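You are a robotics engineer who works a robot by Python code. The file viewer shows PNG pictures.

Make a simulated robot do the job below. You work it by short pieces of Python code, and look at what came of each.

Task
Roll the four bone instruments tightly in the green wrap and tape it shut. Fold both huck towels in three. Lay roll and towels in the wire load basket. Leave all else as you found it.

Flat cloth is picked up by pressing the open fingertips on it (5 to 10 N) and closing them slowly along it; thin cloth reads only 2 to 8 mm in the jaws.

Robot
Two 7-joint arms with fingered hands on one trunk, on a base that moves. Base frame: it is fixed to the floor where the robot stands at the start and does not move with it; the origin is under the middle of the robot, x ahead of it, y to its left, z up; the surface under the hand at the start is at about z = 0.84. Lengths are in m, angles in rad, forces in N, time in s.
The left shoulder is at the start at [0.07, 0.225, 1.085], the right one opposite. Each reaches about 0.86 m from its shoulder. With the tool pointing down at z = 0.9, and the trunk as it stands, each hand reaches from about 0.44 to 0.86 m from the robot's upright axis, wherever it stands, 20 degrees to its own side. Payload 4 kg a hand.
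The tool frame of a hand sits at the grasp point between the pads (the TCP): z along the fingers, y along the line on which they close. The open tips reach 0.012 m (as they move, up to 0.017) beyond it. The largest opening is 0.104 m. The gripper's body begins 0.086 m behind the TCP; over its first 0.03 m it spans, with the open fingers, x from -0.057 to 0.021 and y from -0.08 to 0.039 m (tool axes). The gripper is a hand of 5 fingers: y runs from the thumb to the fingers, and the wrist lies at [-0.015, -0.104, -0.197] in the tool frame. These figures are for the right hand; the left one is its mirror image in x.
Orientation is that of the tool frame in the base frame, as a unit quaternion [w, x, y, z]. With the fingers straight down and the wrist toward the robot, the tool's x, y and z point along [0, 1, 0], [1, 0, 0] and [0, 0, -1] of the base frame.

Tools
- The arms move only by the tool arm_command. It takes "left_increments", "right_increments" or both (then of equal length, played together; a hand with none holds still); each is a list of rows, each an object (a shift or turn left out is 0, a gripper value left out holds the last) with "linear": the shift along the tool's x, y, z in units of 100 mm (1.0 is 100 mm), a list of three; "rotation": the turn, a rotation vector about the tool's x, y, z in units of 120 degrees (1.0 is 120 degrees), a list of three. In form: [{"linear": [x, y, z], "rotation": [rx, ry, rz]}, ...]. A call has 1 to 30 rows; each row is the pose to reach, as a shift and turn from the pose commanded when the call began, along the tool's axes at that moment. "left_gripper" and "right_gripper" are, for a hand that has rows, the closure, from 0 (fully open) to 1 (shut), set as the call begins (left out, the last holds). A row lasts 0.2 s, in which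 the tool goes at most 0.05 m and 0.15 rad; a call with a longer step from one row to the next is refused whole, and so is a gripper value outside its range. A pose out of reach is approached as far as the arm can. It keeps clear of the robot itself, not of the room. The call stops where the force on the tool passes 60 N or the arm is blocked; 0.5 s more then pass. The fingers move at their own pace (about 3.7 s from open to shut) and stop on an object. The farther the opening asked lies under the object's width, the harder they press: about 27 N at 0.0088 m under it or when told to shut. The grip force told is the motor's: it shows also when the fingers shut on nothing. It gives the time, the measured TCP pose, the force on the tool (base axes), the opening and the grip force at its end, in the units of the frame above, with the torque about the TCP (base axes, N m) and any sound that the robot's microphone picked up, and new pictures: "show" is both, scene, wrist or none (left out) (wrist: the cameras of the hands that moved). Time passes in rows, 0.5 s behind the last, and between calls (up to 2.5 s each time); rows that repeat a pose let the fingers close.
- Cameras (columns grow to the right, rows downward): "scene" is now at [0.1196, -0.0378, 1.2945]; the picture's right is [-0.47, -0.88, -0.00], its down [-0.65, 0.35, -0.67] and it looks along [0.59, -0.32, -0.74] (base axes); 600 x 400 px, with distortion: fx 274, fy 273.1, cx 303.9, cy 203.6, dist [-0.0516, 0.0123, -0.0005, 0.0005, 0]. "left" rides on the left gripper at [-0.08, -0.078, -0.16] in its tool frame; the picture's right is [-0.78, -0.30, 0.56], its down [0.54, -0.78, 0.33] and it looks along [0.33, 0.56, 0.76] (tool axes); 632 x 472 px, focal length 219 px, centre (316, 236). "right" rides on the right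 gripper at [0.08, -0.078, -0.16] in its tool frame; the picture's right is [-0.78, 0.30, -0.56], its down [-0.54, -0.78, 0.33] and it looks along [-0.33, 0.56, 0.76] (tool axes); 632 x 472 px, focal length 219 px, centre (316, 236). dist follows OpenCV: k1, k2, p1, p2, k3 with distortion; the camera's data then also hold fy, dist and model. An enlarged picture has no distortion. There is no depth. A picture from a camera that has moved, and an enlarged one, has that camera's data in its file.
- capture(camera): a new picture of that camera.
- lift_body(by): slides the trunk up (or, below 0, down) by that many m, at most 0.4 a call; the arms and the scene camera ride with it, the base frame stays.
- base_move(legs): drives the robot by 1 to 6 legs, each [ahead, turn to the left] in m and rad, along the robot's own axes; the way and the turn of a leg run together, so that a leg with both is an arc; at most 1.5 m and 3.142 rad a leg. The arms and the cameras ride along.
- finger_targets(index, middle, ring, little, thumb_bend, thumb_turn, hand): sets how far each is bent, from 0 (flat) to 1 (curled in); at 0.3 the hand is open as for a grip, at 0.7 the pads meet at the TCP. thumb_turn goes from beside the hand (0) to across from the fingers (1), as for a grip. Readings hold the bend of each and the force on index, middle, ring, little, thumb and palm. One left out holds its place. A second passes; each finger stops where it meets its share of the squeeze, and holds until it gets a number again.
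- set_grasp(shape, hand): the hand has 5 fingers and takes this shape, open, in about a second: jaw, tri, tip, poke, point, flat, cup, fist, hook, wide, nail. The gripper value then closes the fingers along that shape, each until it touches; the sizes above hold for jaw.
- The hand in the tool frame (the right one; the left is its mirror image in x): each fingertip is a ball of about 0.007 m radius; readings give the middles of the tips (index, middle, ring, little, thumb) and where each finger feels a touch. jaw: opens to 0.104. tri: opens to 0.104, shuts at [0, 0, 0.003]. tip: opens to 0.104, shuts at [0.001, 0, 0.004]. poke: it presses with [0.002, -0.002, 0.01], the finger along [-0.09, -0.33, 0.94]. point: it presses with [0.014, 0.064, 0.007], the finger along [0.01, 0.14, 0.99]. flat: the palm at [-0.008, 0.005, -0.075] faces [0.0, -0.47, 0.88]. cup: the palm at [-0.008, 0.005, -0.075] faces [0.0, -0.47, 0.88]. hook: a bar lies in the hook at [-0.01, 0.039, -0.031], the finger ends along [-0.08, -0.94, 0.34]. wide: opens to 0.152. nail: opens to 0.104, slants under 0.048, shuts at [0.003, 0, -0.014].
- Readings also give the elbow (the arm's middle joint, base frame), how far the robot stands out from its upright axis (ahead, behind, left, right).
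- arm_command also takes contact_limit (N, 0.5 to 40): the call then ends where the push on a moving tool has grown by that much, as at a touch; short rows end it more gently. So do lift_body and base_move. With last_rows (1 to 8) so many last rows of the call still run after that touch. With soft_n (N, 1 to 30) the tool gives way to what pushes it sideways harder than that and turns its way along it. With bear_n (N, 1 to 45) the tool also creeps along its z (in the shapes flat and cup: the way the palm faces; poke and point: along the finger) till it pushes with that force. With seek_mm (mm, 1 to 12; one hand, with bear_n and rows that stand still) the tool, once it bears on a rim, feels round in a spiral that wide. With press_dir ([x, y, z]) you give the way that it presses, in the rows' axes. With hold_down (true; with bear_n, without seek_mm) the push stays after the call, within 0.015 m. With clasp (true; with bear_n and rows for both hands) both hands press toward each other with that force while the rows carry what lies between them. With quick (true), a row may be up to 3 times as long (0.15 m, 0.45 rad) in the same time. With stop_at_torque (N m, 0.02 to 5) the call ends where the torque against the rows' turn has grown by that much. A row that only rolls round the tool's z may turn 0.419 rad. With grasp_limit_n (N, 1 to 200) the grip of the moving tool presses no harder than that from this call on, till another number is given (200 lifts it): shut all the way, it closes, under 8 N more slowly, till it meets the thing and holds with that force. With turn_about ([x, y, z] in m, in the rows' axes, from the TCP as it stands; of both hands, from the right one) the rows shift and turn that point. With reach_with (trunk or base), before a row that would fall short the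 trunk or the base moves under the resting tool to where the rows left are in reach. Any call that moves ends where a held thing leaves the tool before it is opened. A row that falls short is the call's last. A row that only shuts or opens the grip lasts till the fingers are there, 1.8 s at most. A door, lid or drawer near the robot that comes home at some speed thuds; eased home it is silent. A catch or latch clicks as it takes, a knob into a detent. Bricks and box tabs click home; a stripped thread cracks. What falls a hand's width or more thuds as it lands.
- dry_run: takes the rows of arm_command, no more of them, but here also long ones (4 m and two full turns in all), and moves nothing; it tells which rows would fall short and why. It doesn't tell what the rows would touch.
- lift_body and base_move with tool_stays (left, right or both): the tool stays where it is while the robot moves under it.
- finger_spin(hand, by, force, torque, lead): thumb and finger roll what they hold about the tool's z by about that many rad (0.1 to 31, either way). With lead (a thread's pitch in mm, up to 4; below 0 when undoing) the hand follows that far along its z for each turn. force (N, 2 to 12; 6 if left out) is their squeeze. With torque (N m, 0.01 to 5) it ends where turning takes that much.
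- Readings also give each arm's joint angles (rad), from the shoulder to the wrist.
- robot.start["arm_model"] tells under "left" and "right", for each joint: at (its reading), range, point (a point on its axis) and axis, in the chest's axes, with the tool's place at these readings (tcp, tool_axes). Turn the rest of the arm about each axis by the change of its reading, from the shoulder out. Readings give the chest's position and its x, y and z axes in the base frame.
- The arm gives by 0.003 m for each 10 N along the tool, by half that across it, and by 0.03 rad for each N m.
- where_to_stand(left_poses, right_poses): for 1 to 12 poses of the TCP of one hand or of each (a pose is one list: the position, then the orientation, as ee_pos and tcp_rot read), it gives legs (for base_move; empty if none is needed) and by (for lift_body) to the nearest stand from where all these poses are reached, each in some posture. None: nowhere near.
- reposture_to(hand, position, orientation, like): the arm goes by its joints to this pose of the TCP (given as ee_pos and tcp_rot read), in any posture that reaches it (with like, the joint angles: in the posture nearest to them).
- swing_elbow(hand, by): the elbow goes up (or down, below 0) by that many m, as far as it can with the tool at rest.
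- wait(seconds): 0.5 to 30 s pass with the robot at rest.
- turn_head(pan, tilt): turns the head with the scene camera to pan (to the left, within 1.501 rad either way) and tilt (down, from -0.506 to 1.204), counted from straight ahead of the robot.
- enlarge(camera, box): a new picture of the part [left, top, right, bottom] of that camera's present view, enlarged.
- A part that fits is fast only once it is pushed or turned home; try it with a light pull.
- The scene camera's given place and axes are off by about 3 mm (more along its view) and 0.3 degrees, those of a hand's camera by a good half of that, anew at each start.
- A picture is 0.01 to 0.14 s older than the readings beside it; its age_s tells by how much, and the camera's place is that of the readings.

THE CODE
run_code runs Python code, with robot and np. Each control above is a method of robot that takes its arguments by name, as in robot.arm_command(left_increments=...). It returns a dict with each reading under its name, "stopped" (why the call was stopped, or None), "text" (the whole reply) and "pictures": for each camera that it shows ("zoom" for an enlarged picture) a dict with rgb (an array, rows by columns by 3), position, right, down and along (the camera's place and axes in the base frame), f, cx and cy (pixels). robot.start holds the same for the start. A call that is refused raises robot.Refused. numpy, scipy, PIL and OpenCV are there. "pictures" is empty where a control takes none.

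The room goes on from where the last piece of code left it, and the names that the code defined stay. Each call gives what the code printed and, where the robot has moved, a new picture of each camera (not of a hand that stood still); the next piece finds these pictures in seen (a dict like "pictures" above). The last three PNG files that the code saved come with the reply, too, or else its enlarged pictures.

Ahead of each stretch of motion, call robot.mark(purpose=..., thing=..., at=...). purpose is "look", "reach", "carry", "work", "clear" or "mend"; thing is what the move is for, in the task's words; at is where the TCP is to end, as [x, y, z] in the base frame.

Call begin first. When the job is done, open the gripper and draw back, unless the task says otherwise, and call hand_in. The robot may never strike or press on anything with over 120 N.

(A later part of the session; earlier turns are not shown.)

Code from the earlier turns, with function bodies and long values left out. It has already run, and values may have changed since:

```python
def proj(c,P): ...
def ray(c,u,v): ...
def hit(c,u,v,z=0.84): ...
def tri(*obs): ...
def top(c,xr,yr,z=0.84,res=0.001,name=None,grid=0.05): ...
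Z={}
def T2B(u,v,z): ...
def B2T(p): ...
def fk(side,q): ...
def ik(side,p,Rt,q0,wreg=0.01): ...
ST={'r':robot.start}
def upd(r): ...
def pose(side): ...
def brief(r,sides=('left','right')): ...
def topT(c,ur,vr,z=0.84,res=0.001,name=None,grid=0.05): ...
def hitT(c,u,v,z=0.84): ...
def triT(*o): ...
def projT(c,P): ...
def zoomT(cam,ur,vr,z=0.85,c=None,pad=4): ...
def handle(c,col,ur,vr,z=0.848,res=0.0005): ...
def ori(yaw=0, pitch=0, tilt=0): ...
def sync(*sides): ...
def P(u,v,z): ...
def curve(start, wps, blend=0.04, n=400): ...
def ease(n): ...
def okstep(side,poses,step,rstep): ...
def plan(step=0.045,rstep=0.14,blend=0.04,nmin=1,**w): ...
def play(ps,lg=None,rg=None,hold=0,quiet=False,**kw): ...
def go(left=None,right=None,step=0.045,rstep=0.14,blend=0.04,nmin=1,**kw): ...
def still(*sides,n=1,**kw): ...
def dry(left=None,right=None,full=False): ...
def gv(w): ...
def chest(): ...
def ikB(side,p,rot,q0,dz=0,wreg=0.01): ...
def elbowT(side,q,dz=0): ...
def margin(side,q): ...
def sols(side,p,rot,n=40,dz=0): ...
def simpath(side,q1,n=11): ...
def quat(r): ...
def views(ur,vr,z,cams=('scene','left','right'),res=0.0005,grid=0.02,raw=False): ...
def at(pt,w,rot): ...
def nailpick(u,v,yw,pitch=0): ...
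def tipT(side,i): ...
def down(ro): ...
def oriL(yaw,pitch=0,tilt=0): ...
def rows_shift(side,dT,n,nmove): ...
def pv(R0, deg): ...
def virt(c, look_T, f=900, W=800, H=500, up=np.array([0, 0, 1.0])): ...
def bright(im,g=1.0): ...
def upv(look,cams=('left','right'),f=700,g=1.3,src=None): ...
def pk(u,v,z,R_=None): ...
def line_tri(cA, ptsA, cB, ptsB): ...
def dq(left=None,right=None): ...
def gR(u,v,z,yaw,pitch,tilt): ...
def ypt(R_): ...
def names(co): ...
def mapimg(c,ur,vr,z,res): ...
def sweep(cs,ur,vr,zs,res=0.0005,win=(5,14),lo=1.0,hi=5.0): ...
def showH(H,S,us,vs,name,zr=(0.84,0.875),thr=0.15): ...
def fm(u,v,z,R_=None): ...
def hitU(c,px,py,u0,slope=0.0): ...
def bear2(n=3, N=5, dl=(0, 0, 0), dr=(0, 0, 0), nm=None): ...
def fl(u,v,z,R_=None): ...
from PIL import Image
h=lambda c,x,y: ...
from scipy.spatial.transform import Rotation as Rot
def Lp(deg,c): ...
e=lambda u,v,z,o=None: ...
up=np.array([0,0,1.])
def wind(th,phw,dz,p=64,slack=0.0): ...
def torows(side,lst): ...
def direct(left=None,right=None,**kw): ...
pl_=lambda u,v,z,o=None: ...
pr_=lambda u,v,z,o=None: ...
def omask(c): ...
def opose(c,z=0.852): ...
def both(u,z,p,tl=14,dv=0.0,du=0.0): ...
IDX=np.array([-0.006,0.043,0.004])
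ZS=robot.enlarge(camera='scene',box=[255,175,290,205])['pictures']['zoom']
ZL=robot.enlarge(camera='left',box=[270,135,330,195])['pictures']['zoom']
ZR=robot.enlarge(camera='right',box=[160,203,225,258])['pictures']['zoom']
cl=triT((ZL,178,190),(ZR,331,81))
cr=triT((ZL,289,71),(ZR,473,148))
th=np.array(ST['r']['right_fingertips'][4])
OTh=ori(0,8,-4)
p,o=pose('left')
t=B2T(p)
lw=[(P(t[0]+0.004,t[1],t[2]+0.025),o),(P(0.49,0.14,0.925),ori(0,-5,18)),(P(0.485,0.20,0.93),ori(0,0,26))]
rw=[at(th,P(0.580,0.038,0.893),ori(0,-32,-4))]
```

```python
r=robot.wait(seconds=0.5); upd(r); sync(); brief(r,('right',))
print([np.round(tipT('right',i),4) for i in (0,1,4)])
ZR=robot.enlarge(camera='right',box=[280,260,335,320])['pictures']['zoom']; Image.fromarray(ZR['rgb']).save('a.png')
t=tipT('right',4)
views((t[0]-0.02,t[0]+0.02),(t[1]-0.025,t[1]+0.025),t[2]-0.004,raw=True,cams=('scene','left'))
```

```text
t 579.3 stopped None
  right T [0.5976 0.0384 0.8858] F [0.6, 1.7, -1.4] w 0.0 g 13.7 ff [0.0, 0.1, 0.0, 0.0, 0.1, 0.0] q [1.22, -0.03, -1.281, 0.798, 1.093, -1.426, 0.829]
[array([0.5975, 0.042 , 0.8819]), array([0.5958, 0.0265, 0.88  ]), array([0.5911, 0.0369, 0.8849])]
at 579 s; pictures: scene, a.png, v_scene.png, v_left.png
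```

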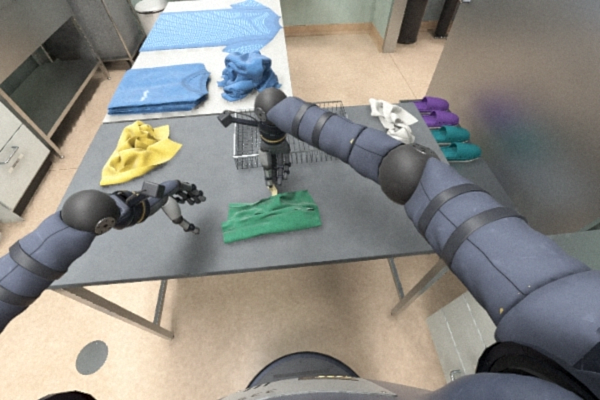

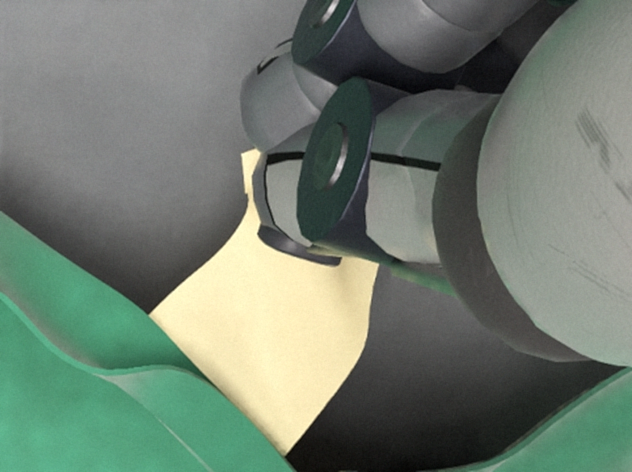

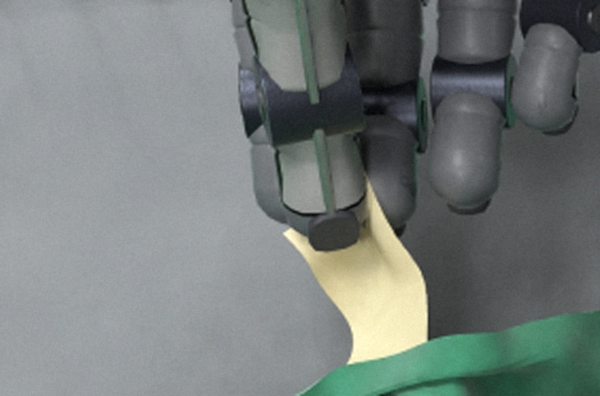

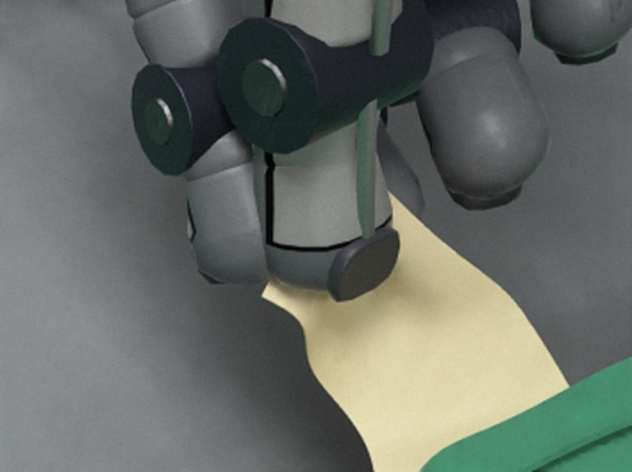

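```python
S_=robot.capture(camera='scene')['pictures']['scene']
PIN=np.array([-0.002,0,0.004])
q=lambda u,z,p,v=0.037,yw=5,tl=-8:at(PIN,P(u,v,z),ori(yw,p,tl))
rw=[q(0.570,0.912,-22,yw=2,tl=-5),q(0.535,0.928,-5,yw=4),q(0.497,0.927,18,0.035),q(0.466,0.912,38,0.032,tl=-12)]
print(dq(right=rw))
robot.mark(purpose='work',thing='roll the far flap over by the tape',at=list(rw[-1][0]))
r=go(right=rw,step=0.011,rstep=0.11)
views((0.42,0.60),(-0.11,0.18),0.86,raw=True)
```

```text
every row is in reach
t 585.0 stopped None
  right T [0.463  0.032  0.9156] F [-2.2, 0.4, -0.7] w 0.0 g 14.0 ff [0.0, 0.0, 0.0, 0.0, 0.1, 0.0] q [0.923, 0.428, -1.798, 2.077, -0.517, -1.477, 1.82]
at 585 s; pictures: scene, right, v_scene.png, v_left.png, v_right.png
```

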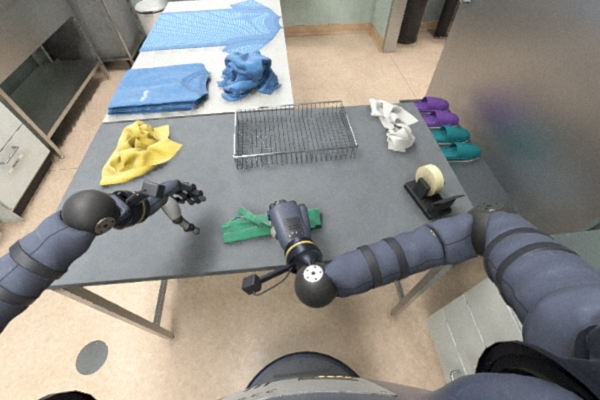

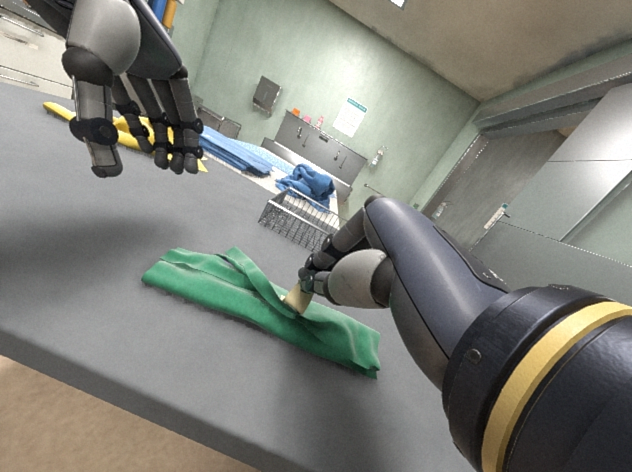

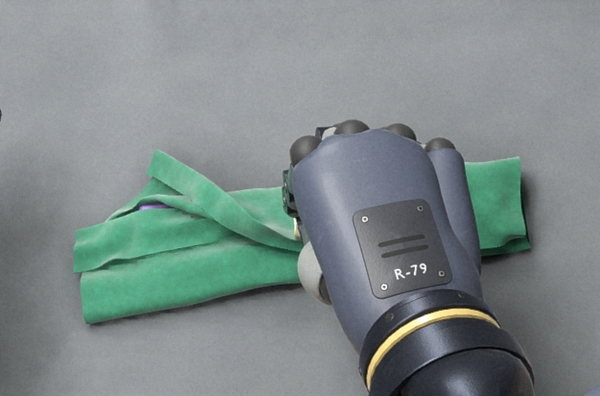

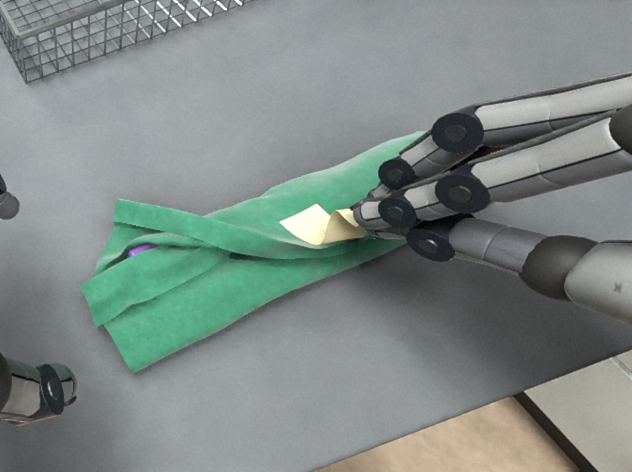

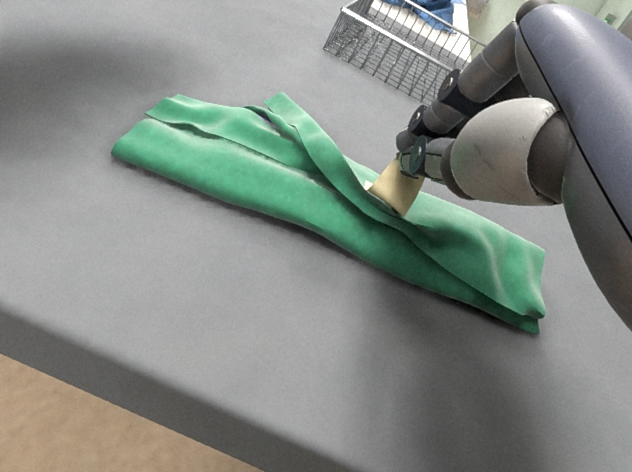

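```python
S_,L_,R_=Z['scene'],Z['left'],Z['right']
print('T corner a',triT((S_,157,150),(L_,116,199),(R_,283,93)))
print('T corner b',triT((S_,148,173),(L_,114,221),(R_,265,101)))
print('F near L',triT((S_,85,323),(L_,133,373),(R_,112,155)))
print('F crest L',triT((S_,76,231),(L_,81,287),(R_,178,95)))
print('tape far L',triT((L_,279,223),(R_,366,181)), 'tape bend L',triT((L_,316,247),(R_,368,191)))
print('R end',triT((S_,521,157),(R_,545,252)),triT((S_,528,250),(R_,538,333)))
topT(L_,(0.42,0.58),(-0.05,0.18),z=0.858,res=0.0003,name='t_left.png',grid=0.02)
views((0.45,0.53),(0.0,0.14),0.865,raw=True,cams=('left','right'))
```

```text
T corner a (array([0.5474, 0.1196, 0.8579]), array([0.0039, 0.0019, 0.0026]))
T corner b (array([0.5359, 0.1257, 0.8522]), array([0.0042, 0.0024, 0.0027]))
F near L (array([0.4469, 0.1558, 0.8448]), array([0.003 , 0.0015, 0.0017]))
F crest L (array([0.5015, 0.1636, 0.8507]), array([0.0037, 0.0019, 0.0021]))
tape far L (array([0.4919, 0.0448, 0.8654]), array([0.0011, 0.0011])) tape bend L (array([0.469 , 0.0435, 0.8764]), array([0.0012, 0.0012]))
R end (array([ 0.5172, -0.0884,  0.8635]), array([0.0012, 0.0012])) (array([ 0.4697, -0.0864,  0.8428]), array([0.002, 0.002]))
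at 585 s; pictures: t_left.png, v_left.png, v_right.png
```

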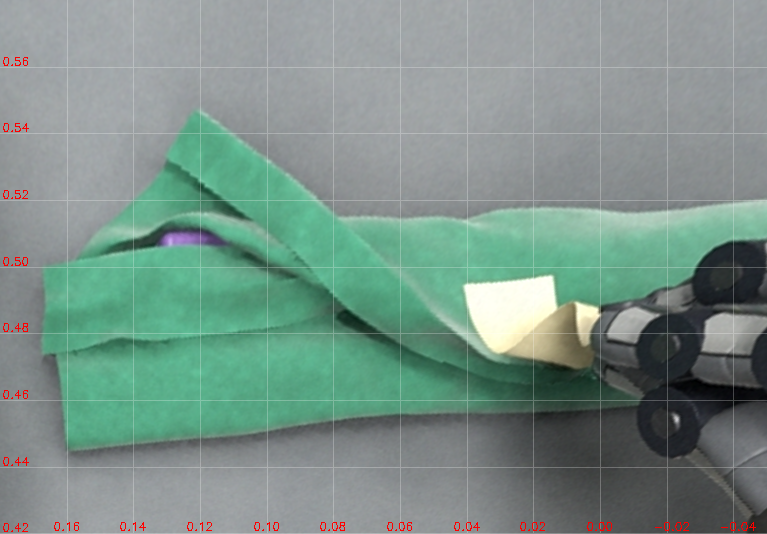

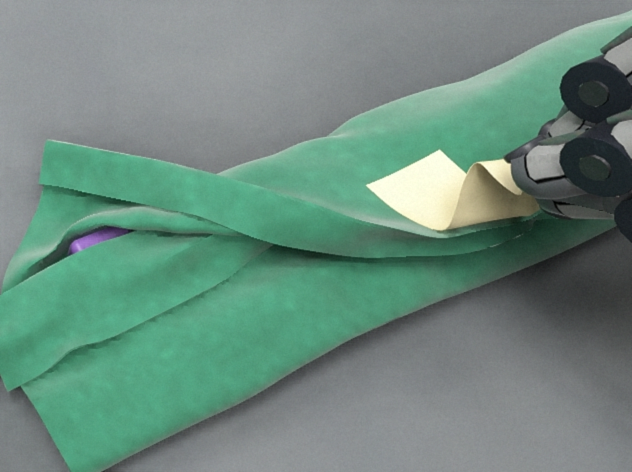

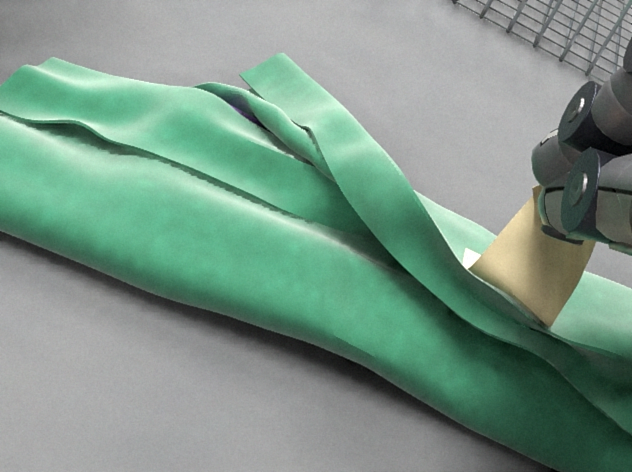

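```python
OD=ori(0,-18,4); OD2=ori(0,-14,8)
li=lambda u,v,z,o=None:at(IDX,P(u,v,z),OD if o is None else o)
lw=[li(0.560,0.16,0.90,ori(0,-10,16)),li(0.568,0.108,0.872),li(0.564,0.104,0.8505)]
lw2=[li(0.535,0.106,0.851),li(0.522,0.110,0.868),li(0.500,0.116,0.873,OD2),li(0.470,0.124,0.872,OD2),li(0.455,0.130,0.885,OD2)]
print(dq(left=lw+lw2))
robot.mark(purpose='work',thing='roll the flap corner over the instruments',at=list(lw2[-1][0]))
r=go(left=lw,step=0.03)
r=go(left=lw2,step=0.009,blend=0.006)
views((0.42,0.58),(-0.05,0.18),0.86,raw=True)
```

```text
every row is in reach
t 586.6 stopped None
  left T [0.5233 0.1098 0.8675] F [-3.4, 1.2, 0.7] w 0.0696 g 0.0 ff [0.1, 0.0, 0.0, 0.1, 0.0, 0.0] q [0.747, 0.492, -0.913, 1.716, 0.661, -1.548, 0.899]
t 590.5 stopped None
  left T [0.4139 0.1364 0.8983] F [-1.9, 0.6, -0.5] w 0.0696 g 0.1 ff [0.1, 0.0, 0.0, 0.0, 0.1, 0.1] q [0.534, 0.75, -0.843, 2.232, 0.635, -1.587, 1.114]
at 591 s; pictures: scene, left, v_scene.png, v_left.png, v_right.png
```

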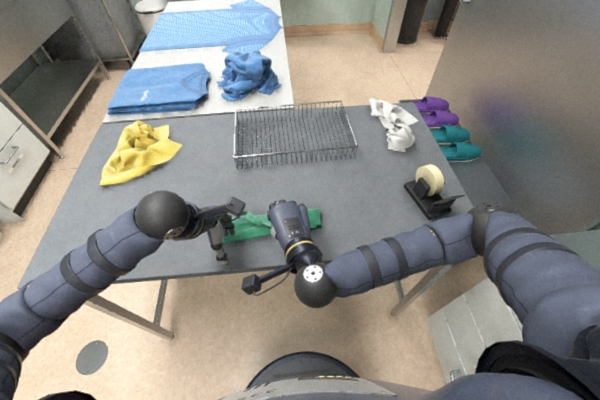

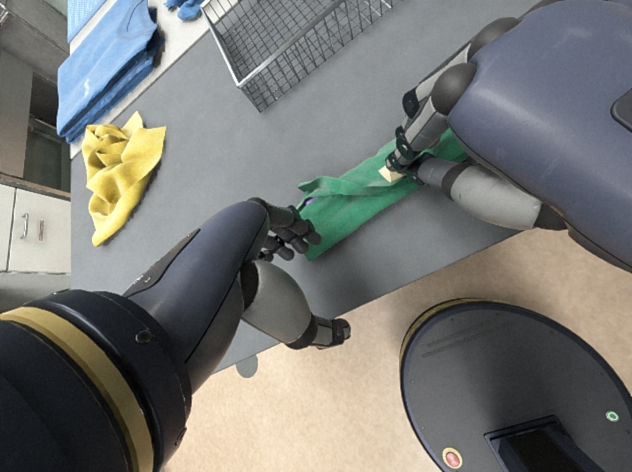

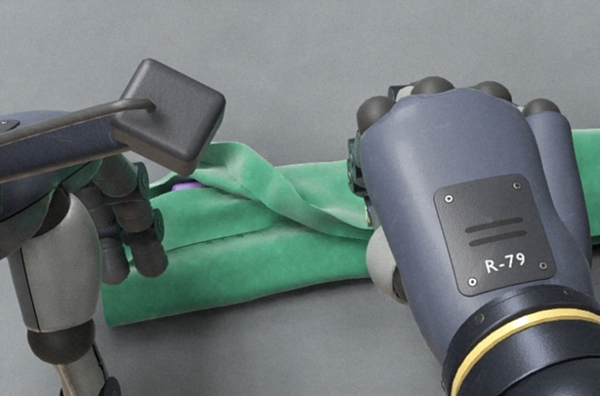

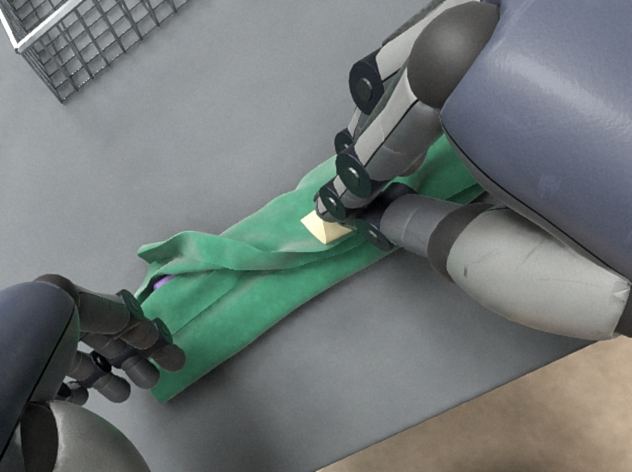

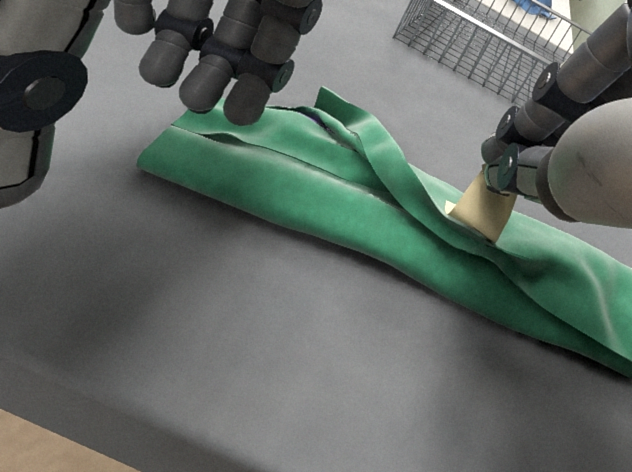

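```python
OG=ori(3,0,6)
rw=[q(0.450,0.910,52,0.032,tl=-13),q(0.440,0.903,60,0.031,tl=-14)]
lw=[(P(0.45,0.13,0.905),ori(2,-8,12)),(P(0.487,0.10,0.90),ori(3,-3,12))]
lw2=[(P(0.488,0.076,0.88),OG),(P(0.488,0.074,0.8555),OG)]
print(dq(left=lw+lw2,right=rw))
robot.mark(purpose='work',thing='squeeze the roll tight',at=list(lw2[-1][0]))
r=go(left=lw,right=rw,step=0.02,rstep=0.1,lg=gv(0.076))
r=go(left=lw2,step=0.015,contact_limit=8)
brief(r)
print([np.round(tipT('left',i),4) for i in range(5)])
views((0.42,0.56),(-0.05,0.16),0.86,raw=True)
```

```text
every row is in reach
t 592.0 stopped None
  left T [0.4874 0.0999 0.9001] F [-3.2, -0.7, 0.2] w 0.0752 g 0.0 ff [0.0, 0.0, 0.0, 0.0, 0.1, 0.0] q [0.574, 0.618, -0.871, 2.084, 0.435, -1.454, 1.136]
  right T [0.4357 0.0317 0.9046] F [-3.0, -0.8, -0.8] w 0.0 g 13.7 ff [0.0, 0.0, 0.0, 0.0, 0.0, 0.0] q [0.813, 0.387, -1.993, 1.902, -1.084, -1.593, 2.002]
t 594.6 stopped None
  left T [0.4882 0.0744 0.8552] F [-2.8, -0.1, 3.4] w 0.0752 g 0.1 ff [0.0, 0.0, 0.0, 0.0, 0.0, 0.0] q [0.55, 0.51, -1.0, 1.99, 0.199, -1.459, 1.168]
t 594.6 stopped None
  left T [0.4882 0.0744 0.8552] F [-2.8, -0.1, 3.4] w 0.0752 g 0.1 ff [0.0, 0.0, 0.0, 0.0, 0.0, 0.0] q [0.55, 0.51, -1.0, 1.99, 0.199, -1.459, 1.168]
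  right T [0.4362 0.0316 0.9049] F [-3.1, -0.8, -0.9] w 0.0 g 14.1 ff [0.0, 0.0, 0.0, 0.0, 0.0, 0.0] q [0.815, 0.387, -1.991, 1.904, -1.08, -1.593, 2.002]
[array([0.534 , 0.0704, 0.8517]), array([0.5329, 0.0876, 0.8499]), array([0.5311, 0.1036, 0.852 ]), array([0.5324, 0.1212, 0.8642]), array([0.4424, 0.0715, 0.8526])]
at 595 s; pictures: scene, right, left, v_scene.png, v_left.png, v_right.png
```

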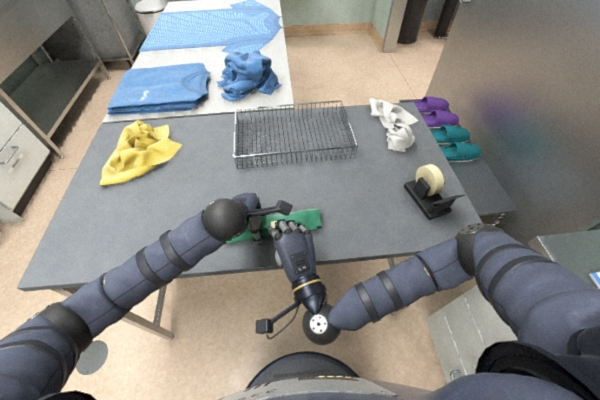

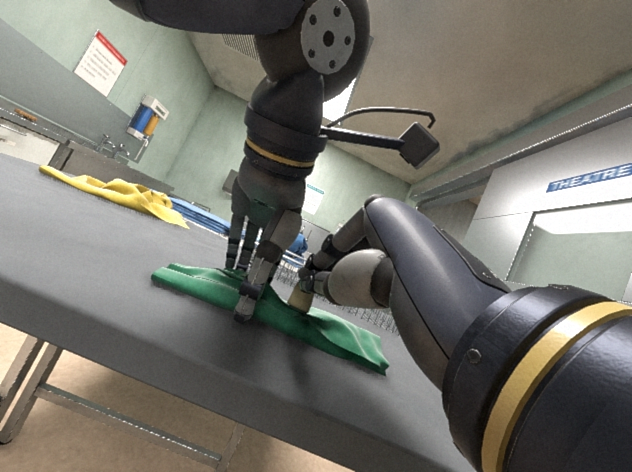

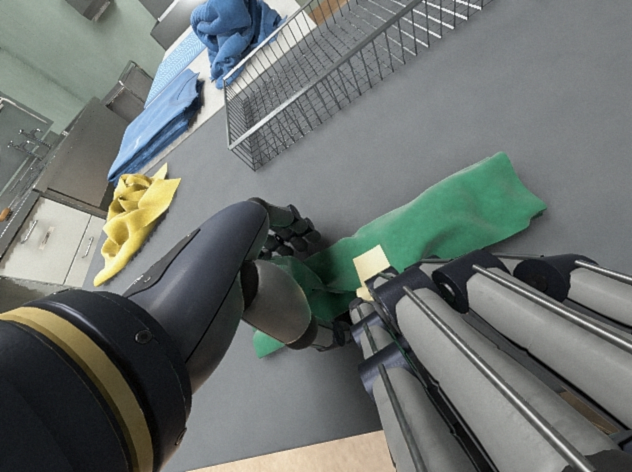

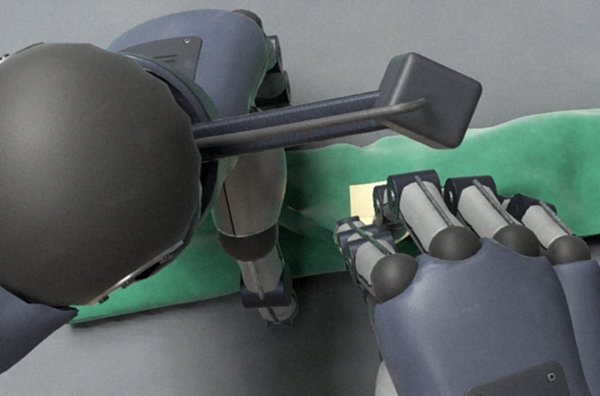

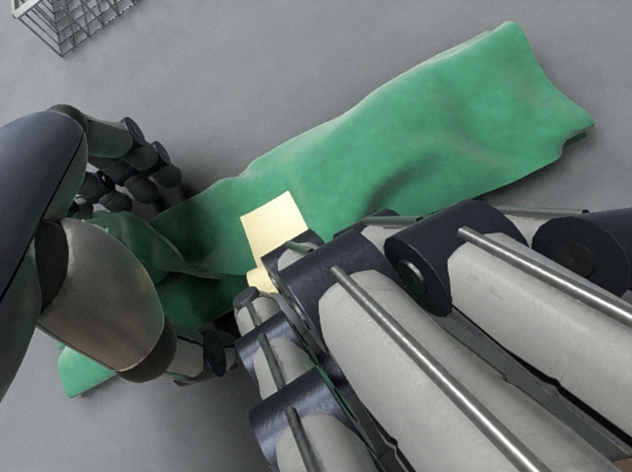

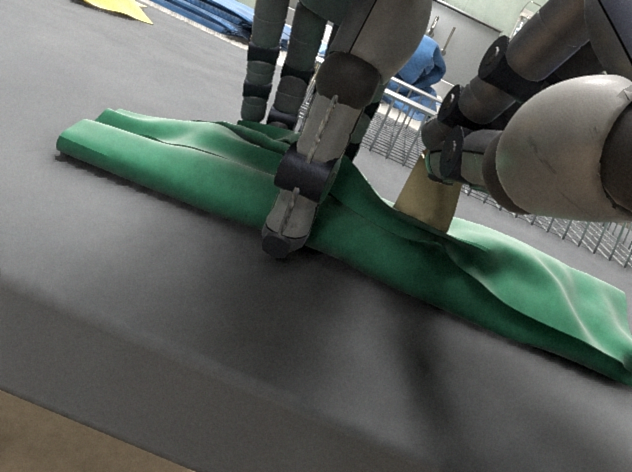

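```python
OG=ori(3,1,4)
r=go(left=[(P(0.487,0.074,0.8535),OG)],step=0.01)
r=still('left',n=8,lg=gv(0.036),grasp_limit_n=7)
brief(r)
print([np.round(tipT('left',i),4) for i in range(5)])
views((0.42,0.56),(-0.05,0.16),0.86,raw=True)
```

```text
t 595.1 stopped None
  left T [0.4869 0.0738 0.8535] F [-0.8, -0.9, 1.2] w 0.0752 g 0.1 ff [0.0, 0.1, 0.0, 0.1, 0.1, 0.0] q [0.555, 0.499, -1.021, 1.99, 0.168, -1.48, 1.159]
t 596.8 stopped None
  left T [0.487  0.0741 0.8545] F [-1.6, 0.8, 4.7] w 0.0448 g 4.7 ff [0.0, 0.0, 0.0, 0.0, 0.7, 0.0] q [0.559, 0.492, -1.023, 1.988, 0.164, -1.497, 1.162]
t 596.8 stopped None
  left T [0.487  0.0741 0.8545] F [-1.6, 0.8, 4.7] w 0.0448 g 4.7 ff [0.0, 0.0, 0.0, 0.0, 0.7, 0.0] q [0.559, 0.492, -1.023, 1.988, 0.164, -1.497, 1.162]
  right T [0.4361 0.0315 0.905 ] F [-3.2, -0.9, -0.8] w 0.0 g 13.7 ff [0.0, 0.0, 0.0, 0.1, 0.1, 0.0] q [0.815, 0.387, -1.991, 1.904, -1.08, -1.593, 2.002]
[array([0.5148, 0.0705, 0.8513]), array([0.5141, 0.0867, 0.8496]), array([0.5102, 0.1032, 0.8514]), array([0.5086, 0.1192, 0.8641]), array([0.4532, 0.0705, 0.8511])]
at 597 s; pictures: scene, left, v_scene.png, v_left.png, v_right.png
```

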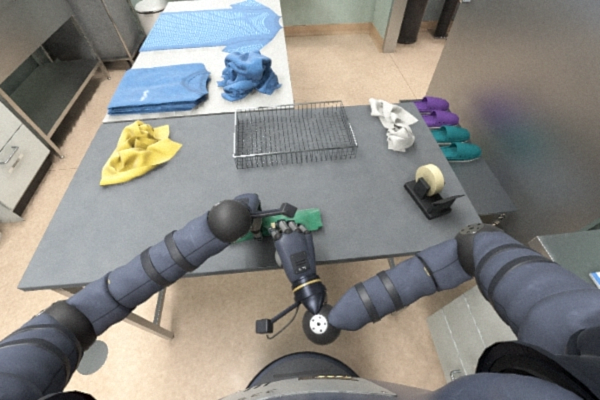

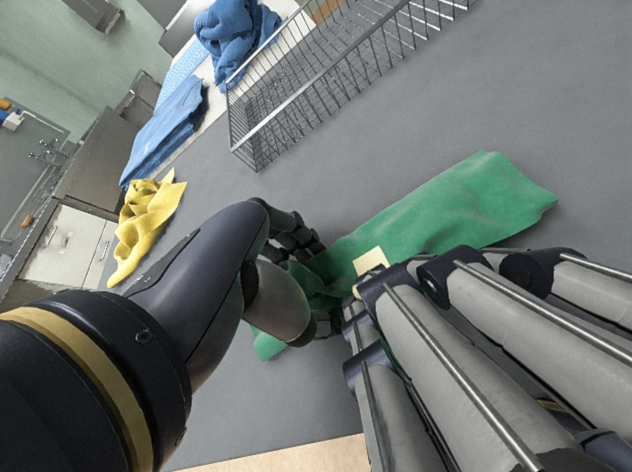

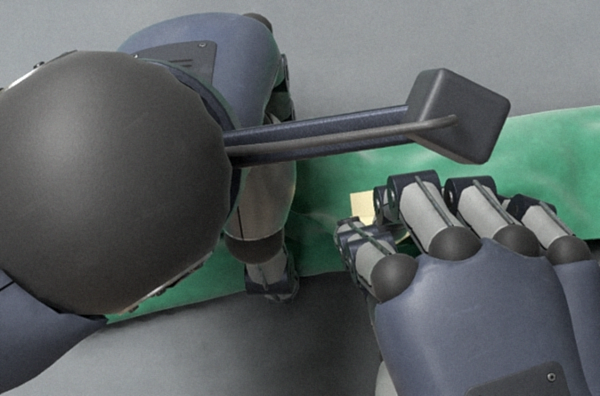

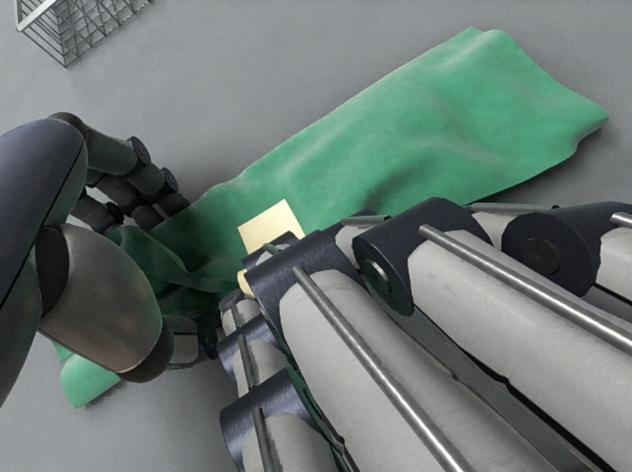

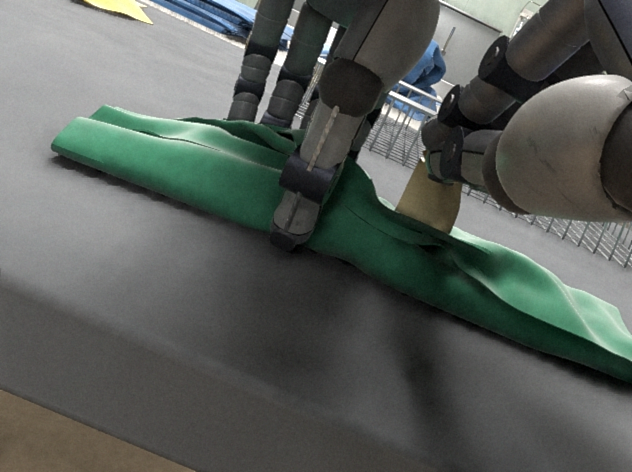

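```python
print('tape far L',triT((Z['scene'],351,193),(Z['left'],238,228)), hitT(Z['left'],238,228,0.864),hitT(Z['left'],286,199,0.864))
print('bend',hitU(Z['right'],397,211,0.465),hitU(Z['right'],450,233,0.465))
Z1={k:dict(v) for k,v in Z.items()}
rw=[q(0.424,0.890,62,0.031,tl=-14)]
print(dq(right=rw))
robot.mark(purpose='work',thing='pull the wrap tight by the tape',at=list(rw[-1][0]))
r=go(right=rw,step=0.005)
brief(r)
views((0.42,0.56),(-0.05,0.16),0.86,raw=True)
```

```text
tape far L (array([0.4755, 0.0358, 0.8767]), array([0.001, 0.001])) [0.4822 0.0398 0.864 ] [0.4844 0.0162 0.864 ]
bend [0.465  0.0378 0.8688] [0.465  0.0146 0.8696]
every row is in reach
t 598.6 stopped None
  right T [0.4205 0.0316 0.8924] F [-0.1, -1.0, 0.1] w 0.0 g 13.9 ff [0.0, 0.0, 0.1, 0.1, 0.0, 0.1] q [0.771, 0.374, -2.023, 1.857, -1.162, -1.621, 2.018]
t 598.6 stopped None
  left T [0.4867 0.0737 0.8545] F [-1.6, 0.3, 6.2] w 0.0448 g 4.7 ff [0.0, 0.0, 0.1, 0.1, 0.7, 0.1] q [0.555, 0.494, -1.025, 1.991, 0.157, -1.492, 1.164]
  right T [0.4205 0.0316 0.8924] F [-0.1, -1.0, 0.1] w 0.0 g 13.9 ff [0.0, 0.0, 0.1, 0.1, 0.0, 0.1] q [0.771, 0.374, -2.023, 1.857, -1.162, -1.621, 2.018]
at 599 s; pictures: scene, right, v_scene.png, v_left.png, v_right.png
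```

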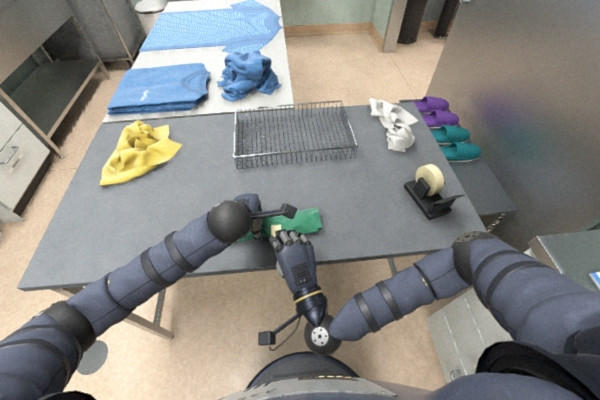

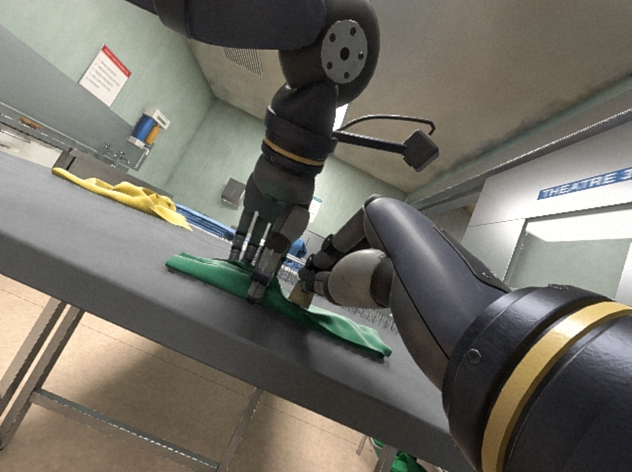

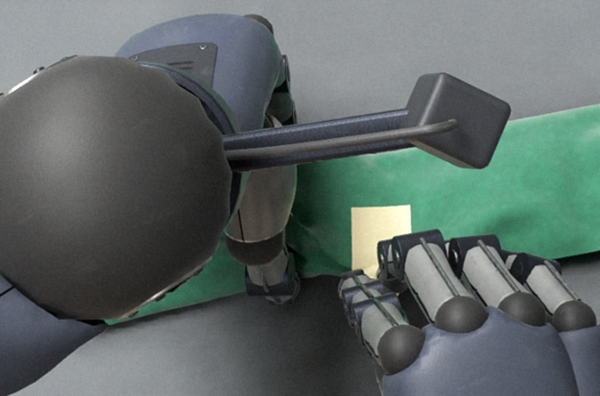

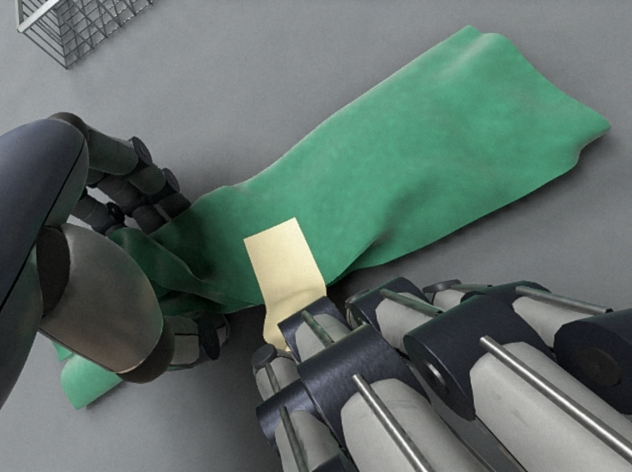

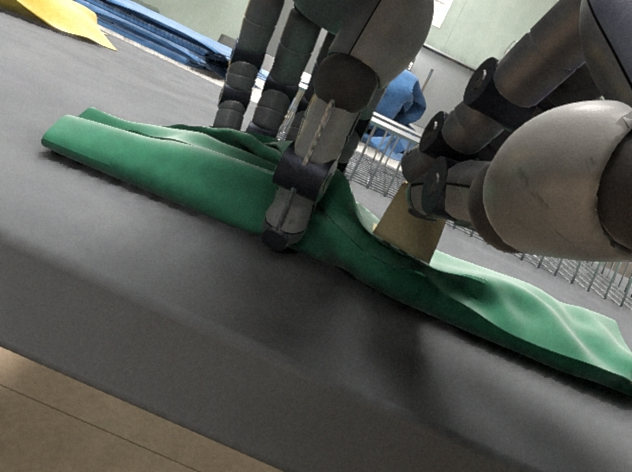

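```python
rw=[q(0.409,0.876,63,0.030,tl=-14)]
print(dq(right=rw))
r=go(right=rw,step=0.005)
brief(r)
views((0.41,0.54),(-0.05,0.14),0.86,raw=True)
```

```text
every row is in reach
t 600.1 stopped None
  right T [0.4054 0.0314 0.8774] F [-1.0, -1.0, 1.6] w 0.0 g 13.8 ff [0.0, 0.0, 0.0, 0.0, 0.1, 0.0] q [0.735, 0.351, -2.056, 1.813, -1.203, -1.663, 2.033]
t 600.1 stopped None
  left T [0.4863 0.0734 0.8546] F [-2.6, -1.2, 5.4] w 0.0448 g 4.8 ff [0.1, 0.0, 0.0, 0.0, 0.7, 0.0] q [0.555, 0.494, -1.025, 1.991, 0.161, -1.491, 1.162]
  right T [0.4054 0.0314 0.8774] F [-1.0, -1.0, 1.6] w 0.0 g 13.8 ff [0.0, 0.0, 0.0, 0.0, 0.1, 0.0] q [0.735, 0.351, -2.056, 1.813, -1.203, -1.663, 2.033]
at 600 s; pictures: scene, right, v_scene.png, v_left.png, v_right.png
```

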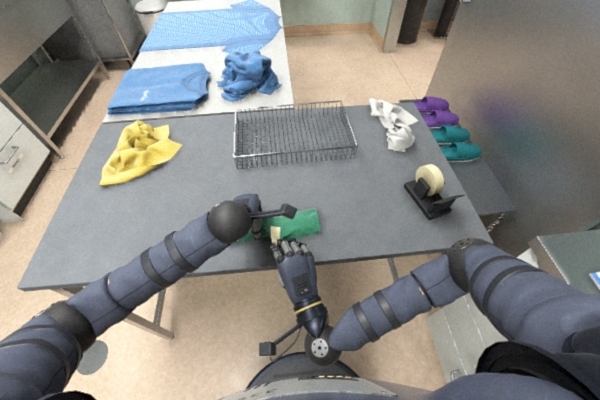

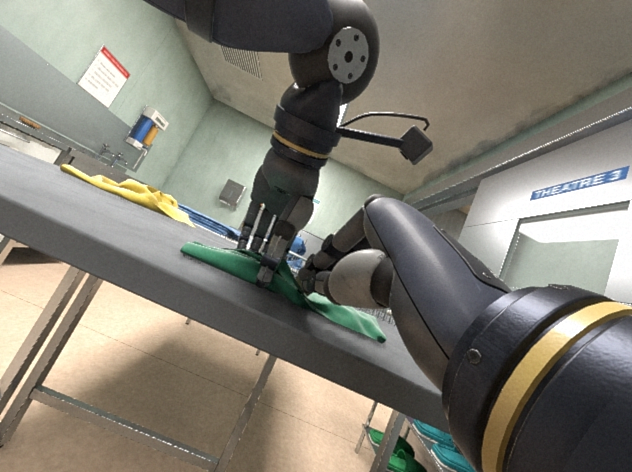

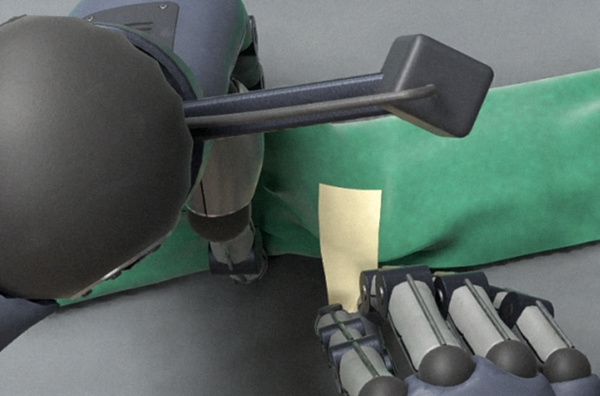

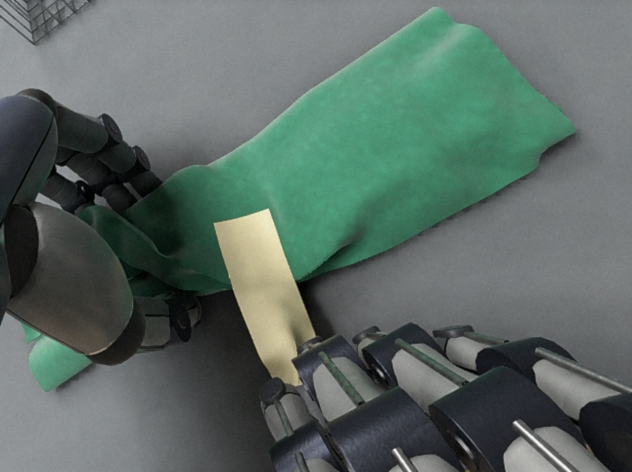

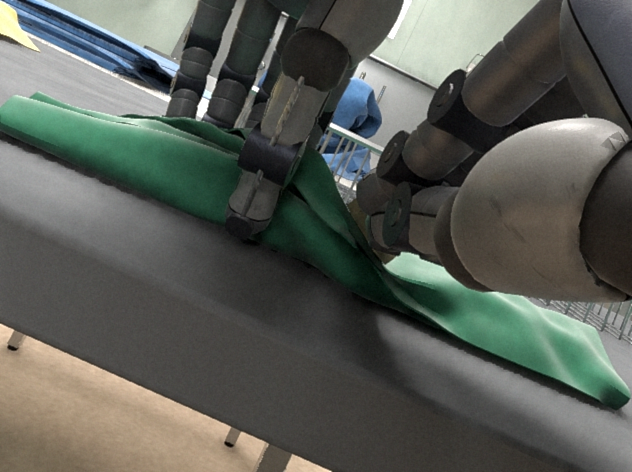

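```python
sync()
pL,oL1=pose('left')
Bw=np.array([0.514,0.074,0.851]); BT=oL1.inv().apply(P(*Bw)-pL)
y3=np.radians(3); f3=np.array([np.cos(y3),np.sin(y3),0]); l3=np.array([-np.sin(y3),np.cos(y3),0]); lax=P(*l3)-P(0,0,0)
def rot2(x,z,th):
    t=np.radians(th); return x*np.cos(t)+z*np.sin(t), -x*np.sin(t)+z*np.cos(t)
def tip_(th,dirn,p=63,L=0.046):
    dz=0.001+0.004*th/55
    lp=at(BT,P(*(Bw+dz*up)),Rot.from_rotvec(lax*np.radians(th))*oL1)
    x,z=rot2(-0.061,0.012,th); a=np.radians(dirn)
    pu=Bw[0]+x-L*np.cos(a); pz=Bw[2]+dz+z+L*np.sin(a)
    return lp,q(pu,pz,p,0.030,tl=-14),(pu,pz)
print(tip_(0,16)[2])
D=[tip_(t,16-t*0.9,63,0.046-0.003*t/55) for t in np.linspace(0,28,9)[1:]]
E=[tip_(t,16-t*0.9,64,0.046-0.003*t/55) for t in np.linspace(28,55,9)[1:]]
print([np.round(d[2],3) for d in D+E])
print(dq(left=[d[0] for d in D+E],right=[d[1] for d in D+E]))
robot.mark(purpose='work',thing='wind the tape round the roll',at=list(E[-1][1][0]))
r=direct(left=[d[0] for d in D],right=[d[1] for d in D])
views((0.42,0.55),(-0.07,0.16),0.865,raw=True)
```

```text
(np.float64(0.40878196198683736), np.float64(0.876679318367582))
[array([0.409, 0.878]), array([0.41, 0.88]), array([0.411, 0.881]), array([0.413, 0.882]), array([0.414, 0.883]), array([0.417, 0.884]), array([0.419, 0.885]), array([0.422, 0.886]), array([0.425, 0.887]), array([0.428, 0.888]), array([0.432, 0.888]), array([0.436, 0.889]), array([0.44 , 0.889]), array([0.444, 0.889]), array([0.448, 0.889]), array([0.453, 0.889])]
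every row is in reach
t 602.3 stopped None
  left T [0.4923 0.0741 0.8696] F [-3.1, 1.5, -1.2] w 0.0232 g 0.9 ff [0.1, 0.0, 0.1, 0.0, 0.0, 0.1] q [0.738, 0.374, -0.88, 1.682, 0.689, -1.724, 0.976]
  right T [0.4168 0.0295 0.8885] F [-4.9, 1.6, -1.4] w 0.0 g 13.9 ff [0.0, 0.0, 0.0, 0.1, 0.0, 0.1] q [0.759, 0.368, -2.033, 1.843, -1.182, -1.639, 2.021]
at 602 s; pictures: scene, right, left, v_scene.png, v_left.png, v_right.png
```

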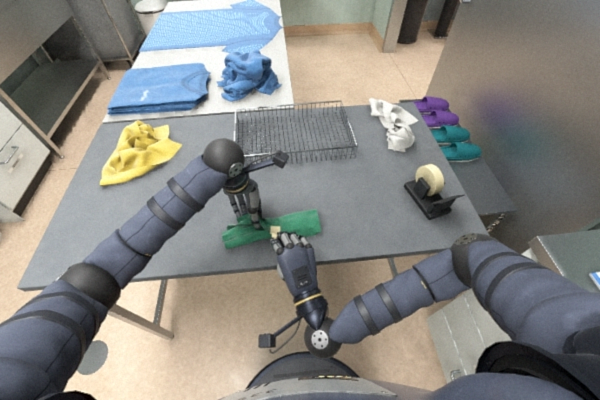

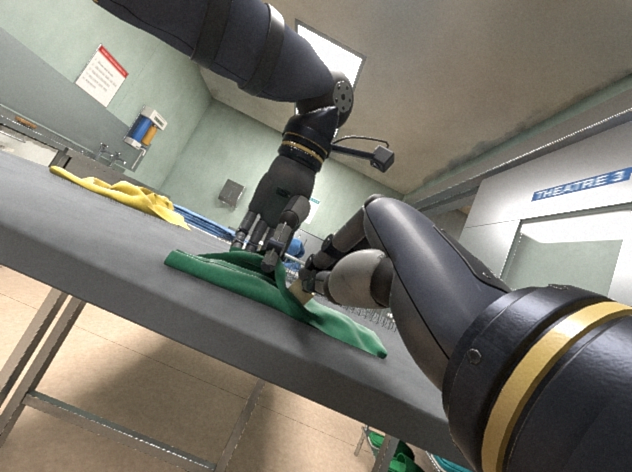

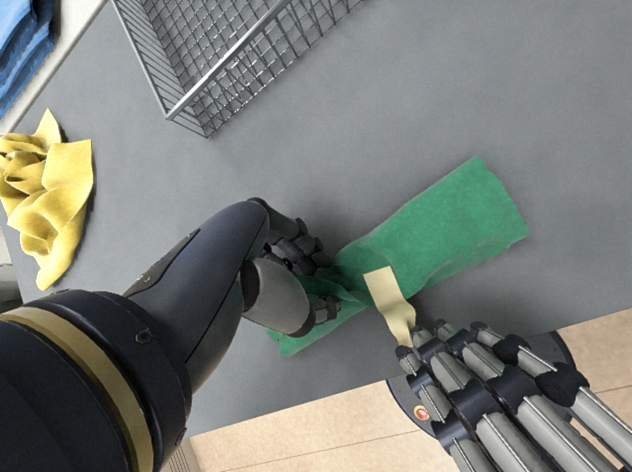

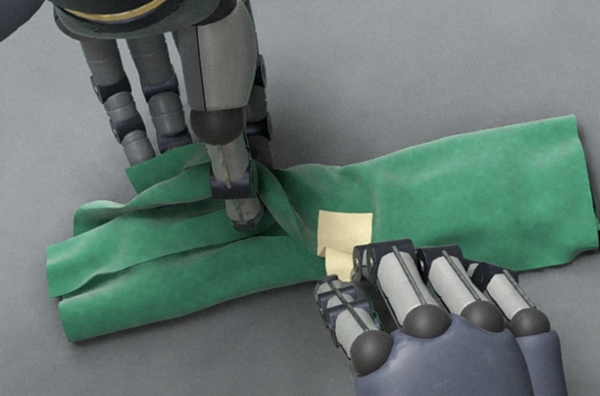

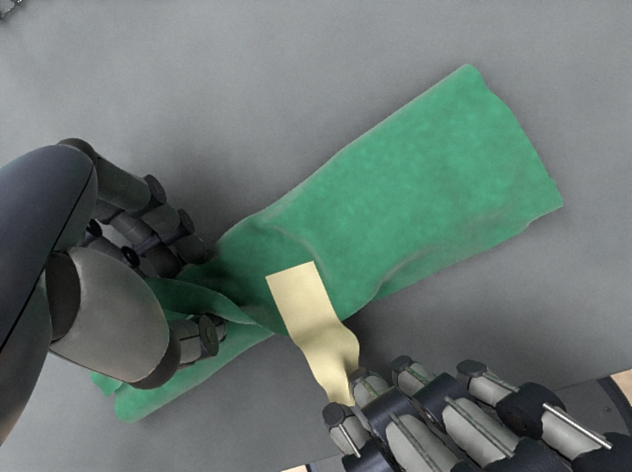

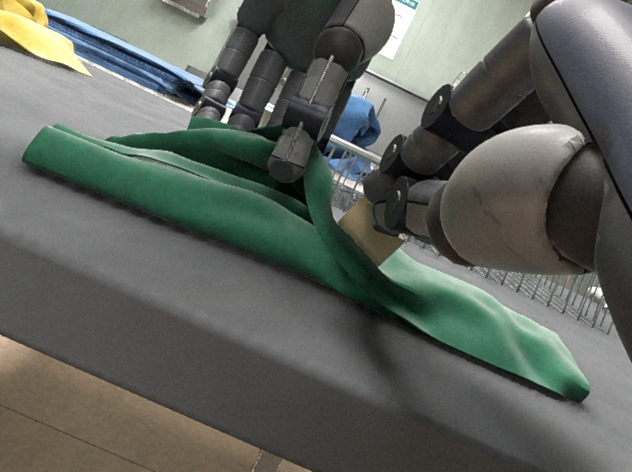

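```python
print([np.round(tipT('left',i),4) for i in range(5)])
views((0.44,0.54),(0.05,0.17),0.86,raw=True,cams=('scene','right'))
S_=Z['scene']
```

```text
[array([0.5068, 0.0689, 0.8586]), array([0.5049, 0.0849, 0.8577]), array([0.5005, 0.1016, 0.8623]), array([0.5064, 0.1185, 0.8711]), array([0.4715, 0.0727, 0.8768])]
at 602 s; pictures: v_scene.png, v_right.png
```

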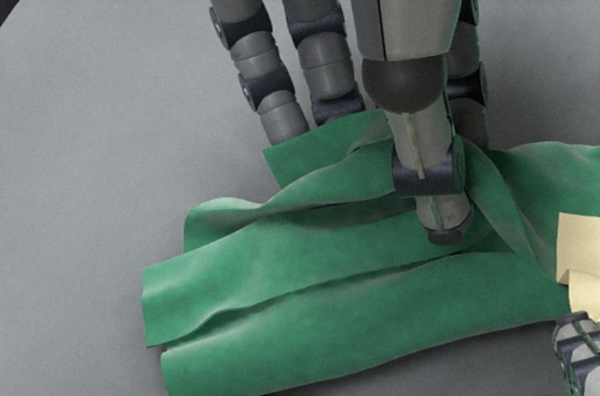

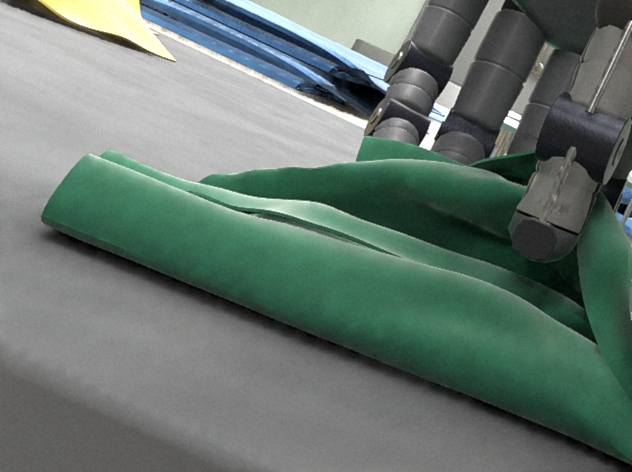

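```python
O4=ori(3,-25,8)
robot.mark(purpose='work',thing='roll the flap corner over the instruments',at=list(P(0.457,0.105,0.872)))
r=go(left=[(P(0.491,0.088,0.877),O4)],step=0.01)
r=still('left',n=6,lg=1.0,grasp_limit_n=12)
lw=[(P(0.478,0.094,0.884),ori(3,-15,10)),(P(0.458,0.104,0.875),ori(3,0,14))]
print(dq(left=lw))
r=go(left=lw,step=0.006,rstep=0.08)
brief(r)
views((0.42,0.54),(-0.02,0.17),0.86,raw=True)
```

```text
t 603.3 stopped None
  left T [0.4908 0.0884 0.877 ] F [-0.1, -0.8, -0.6] w 0.0184 g 0.3 ff [0.1, 0.0, 0.0, 0.0, 0.0, 0.0] q [0.691, 0.44, -0.824, 1.761, 0.709, -1.681, 0.991]
t 605.1 stopped None
  left T [0.4906 0.0877 0.8769] F [-1.8, -0.9, 0.3] w 0.0052 g 12.3 ff [0.1, 0.1, 0.0, 0.0, 0.0, 0.1] q [0.691, 0.436, -0.826, 1.761, 0.709, -1.681, 0.991]
every row is in reach
t 607.0 stopped None
  left T [0.4578 0.1045 0.8747] F [-3.1, -1.7, -0.3] w 0.0 g 12.0 ff [0.0, 0.0, 0.0, 0.0, 0.0, 0.1] q [0.403, 0.667, -0.848, 2.166, 0.297, -1.346, 1.166]
t 607.0 stopped None
  left T [0.4578 0.1045 0.8747] F [-3.1, -1.7, -0.3] w 0.0 g 12.0 ff [0.0, 0.0, 0.0, 0.0, 0.0, 0.1] q [0.403, 0.667, -0.848, 2.166, 0.297, -1.346, 1.166]
  right T [0.417  0.0301 0.8885] F [-3.7, 1.5, -0.7] w 0.0 g 14.0 ff [0.0, 0.0, 0.0, 0.0, 0.0, 0.0] q [0.759, 0.368, -2.032, 1.843, -1.182, -1.639, 2.021]
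at 607 s; pictures: scene, left, v_scene.png, v_left.png, v_right.png
```

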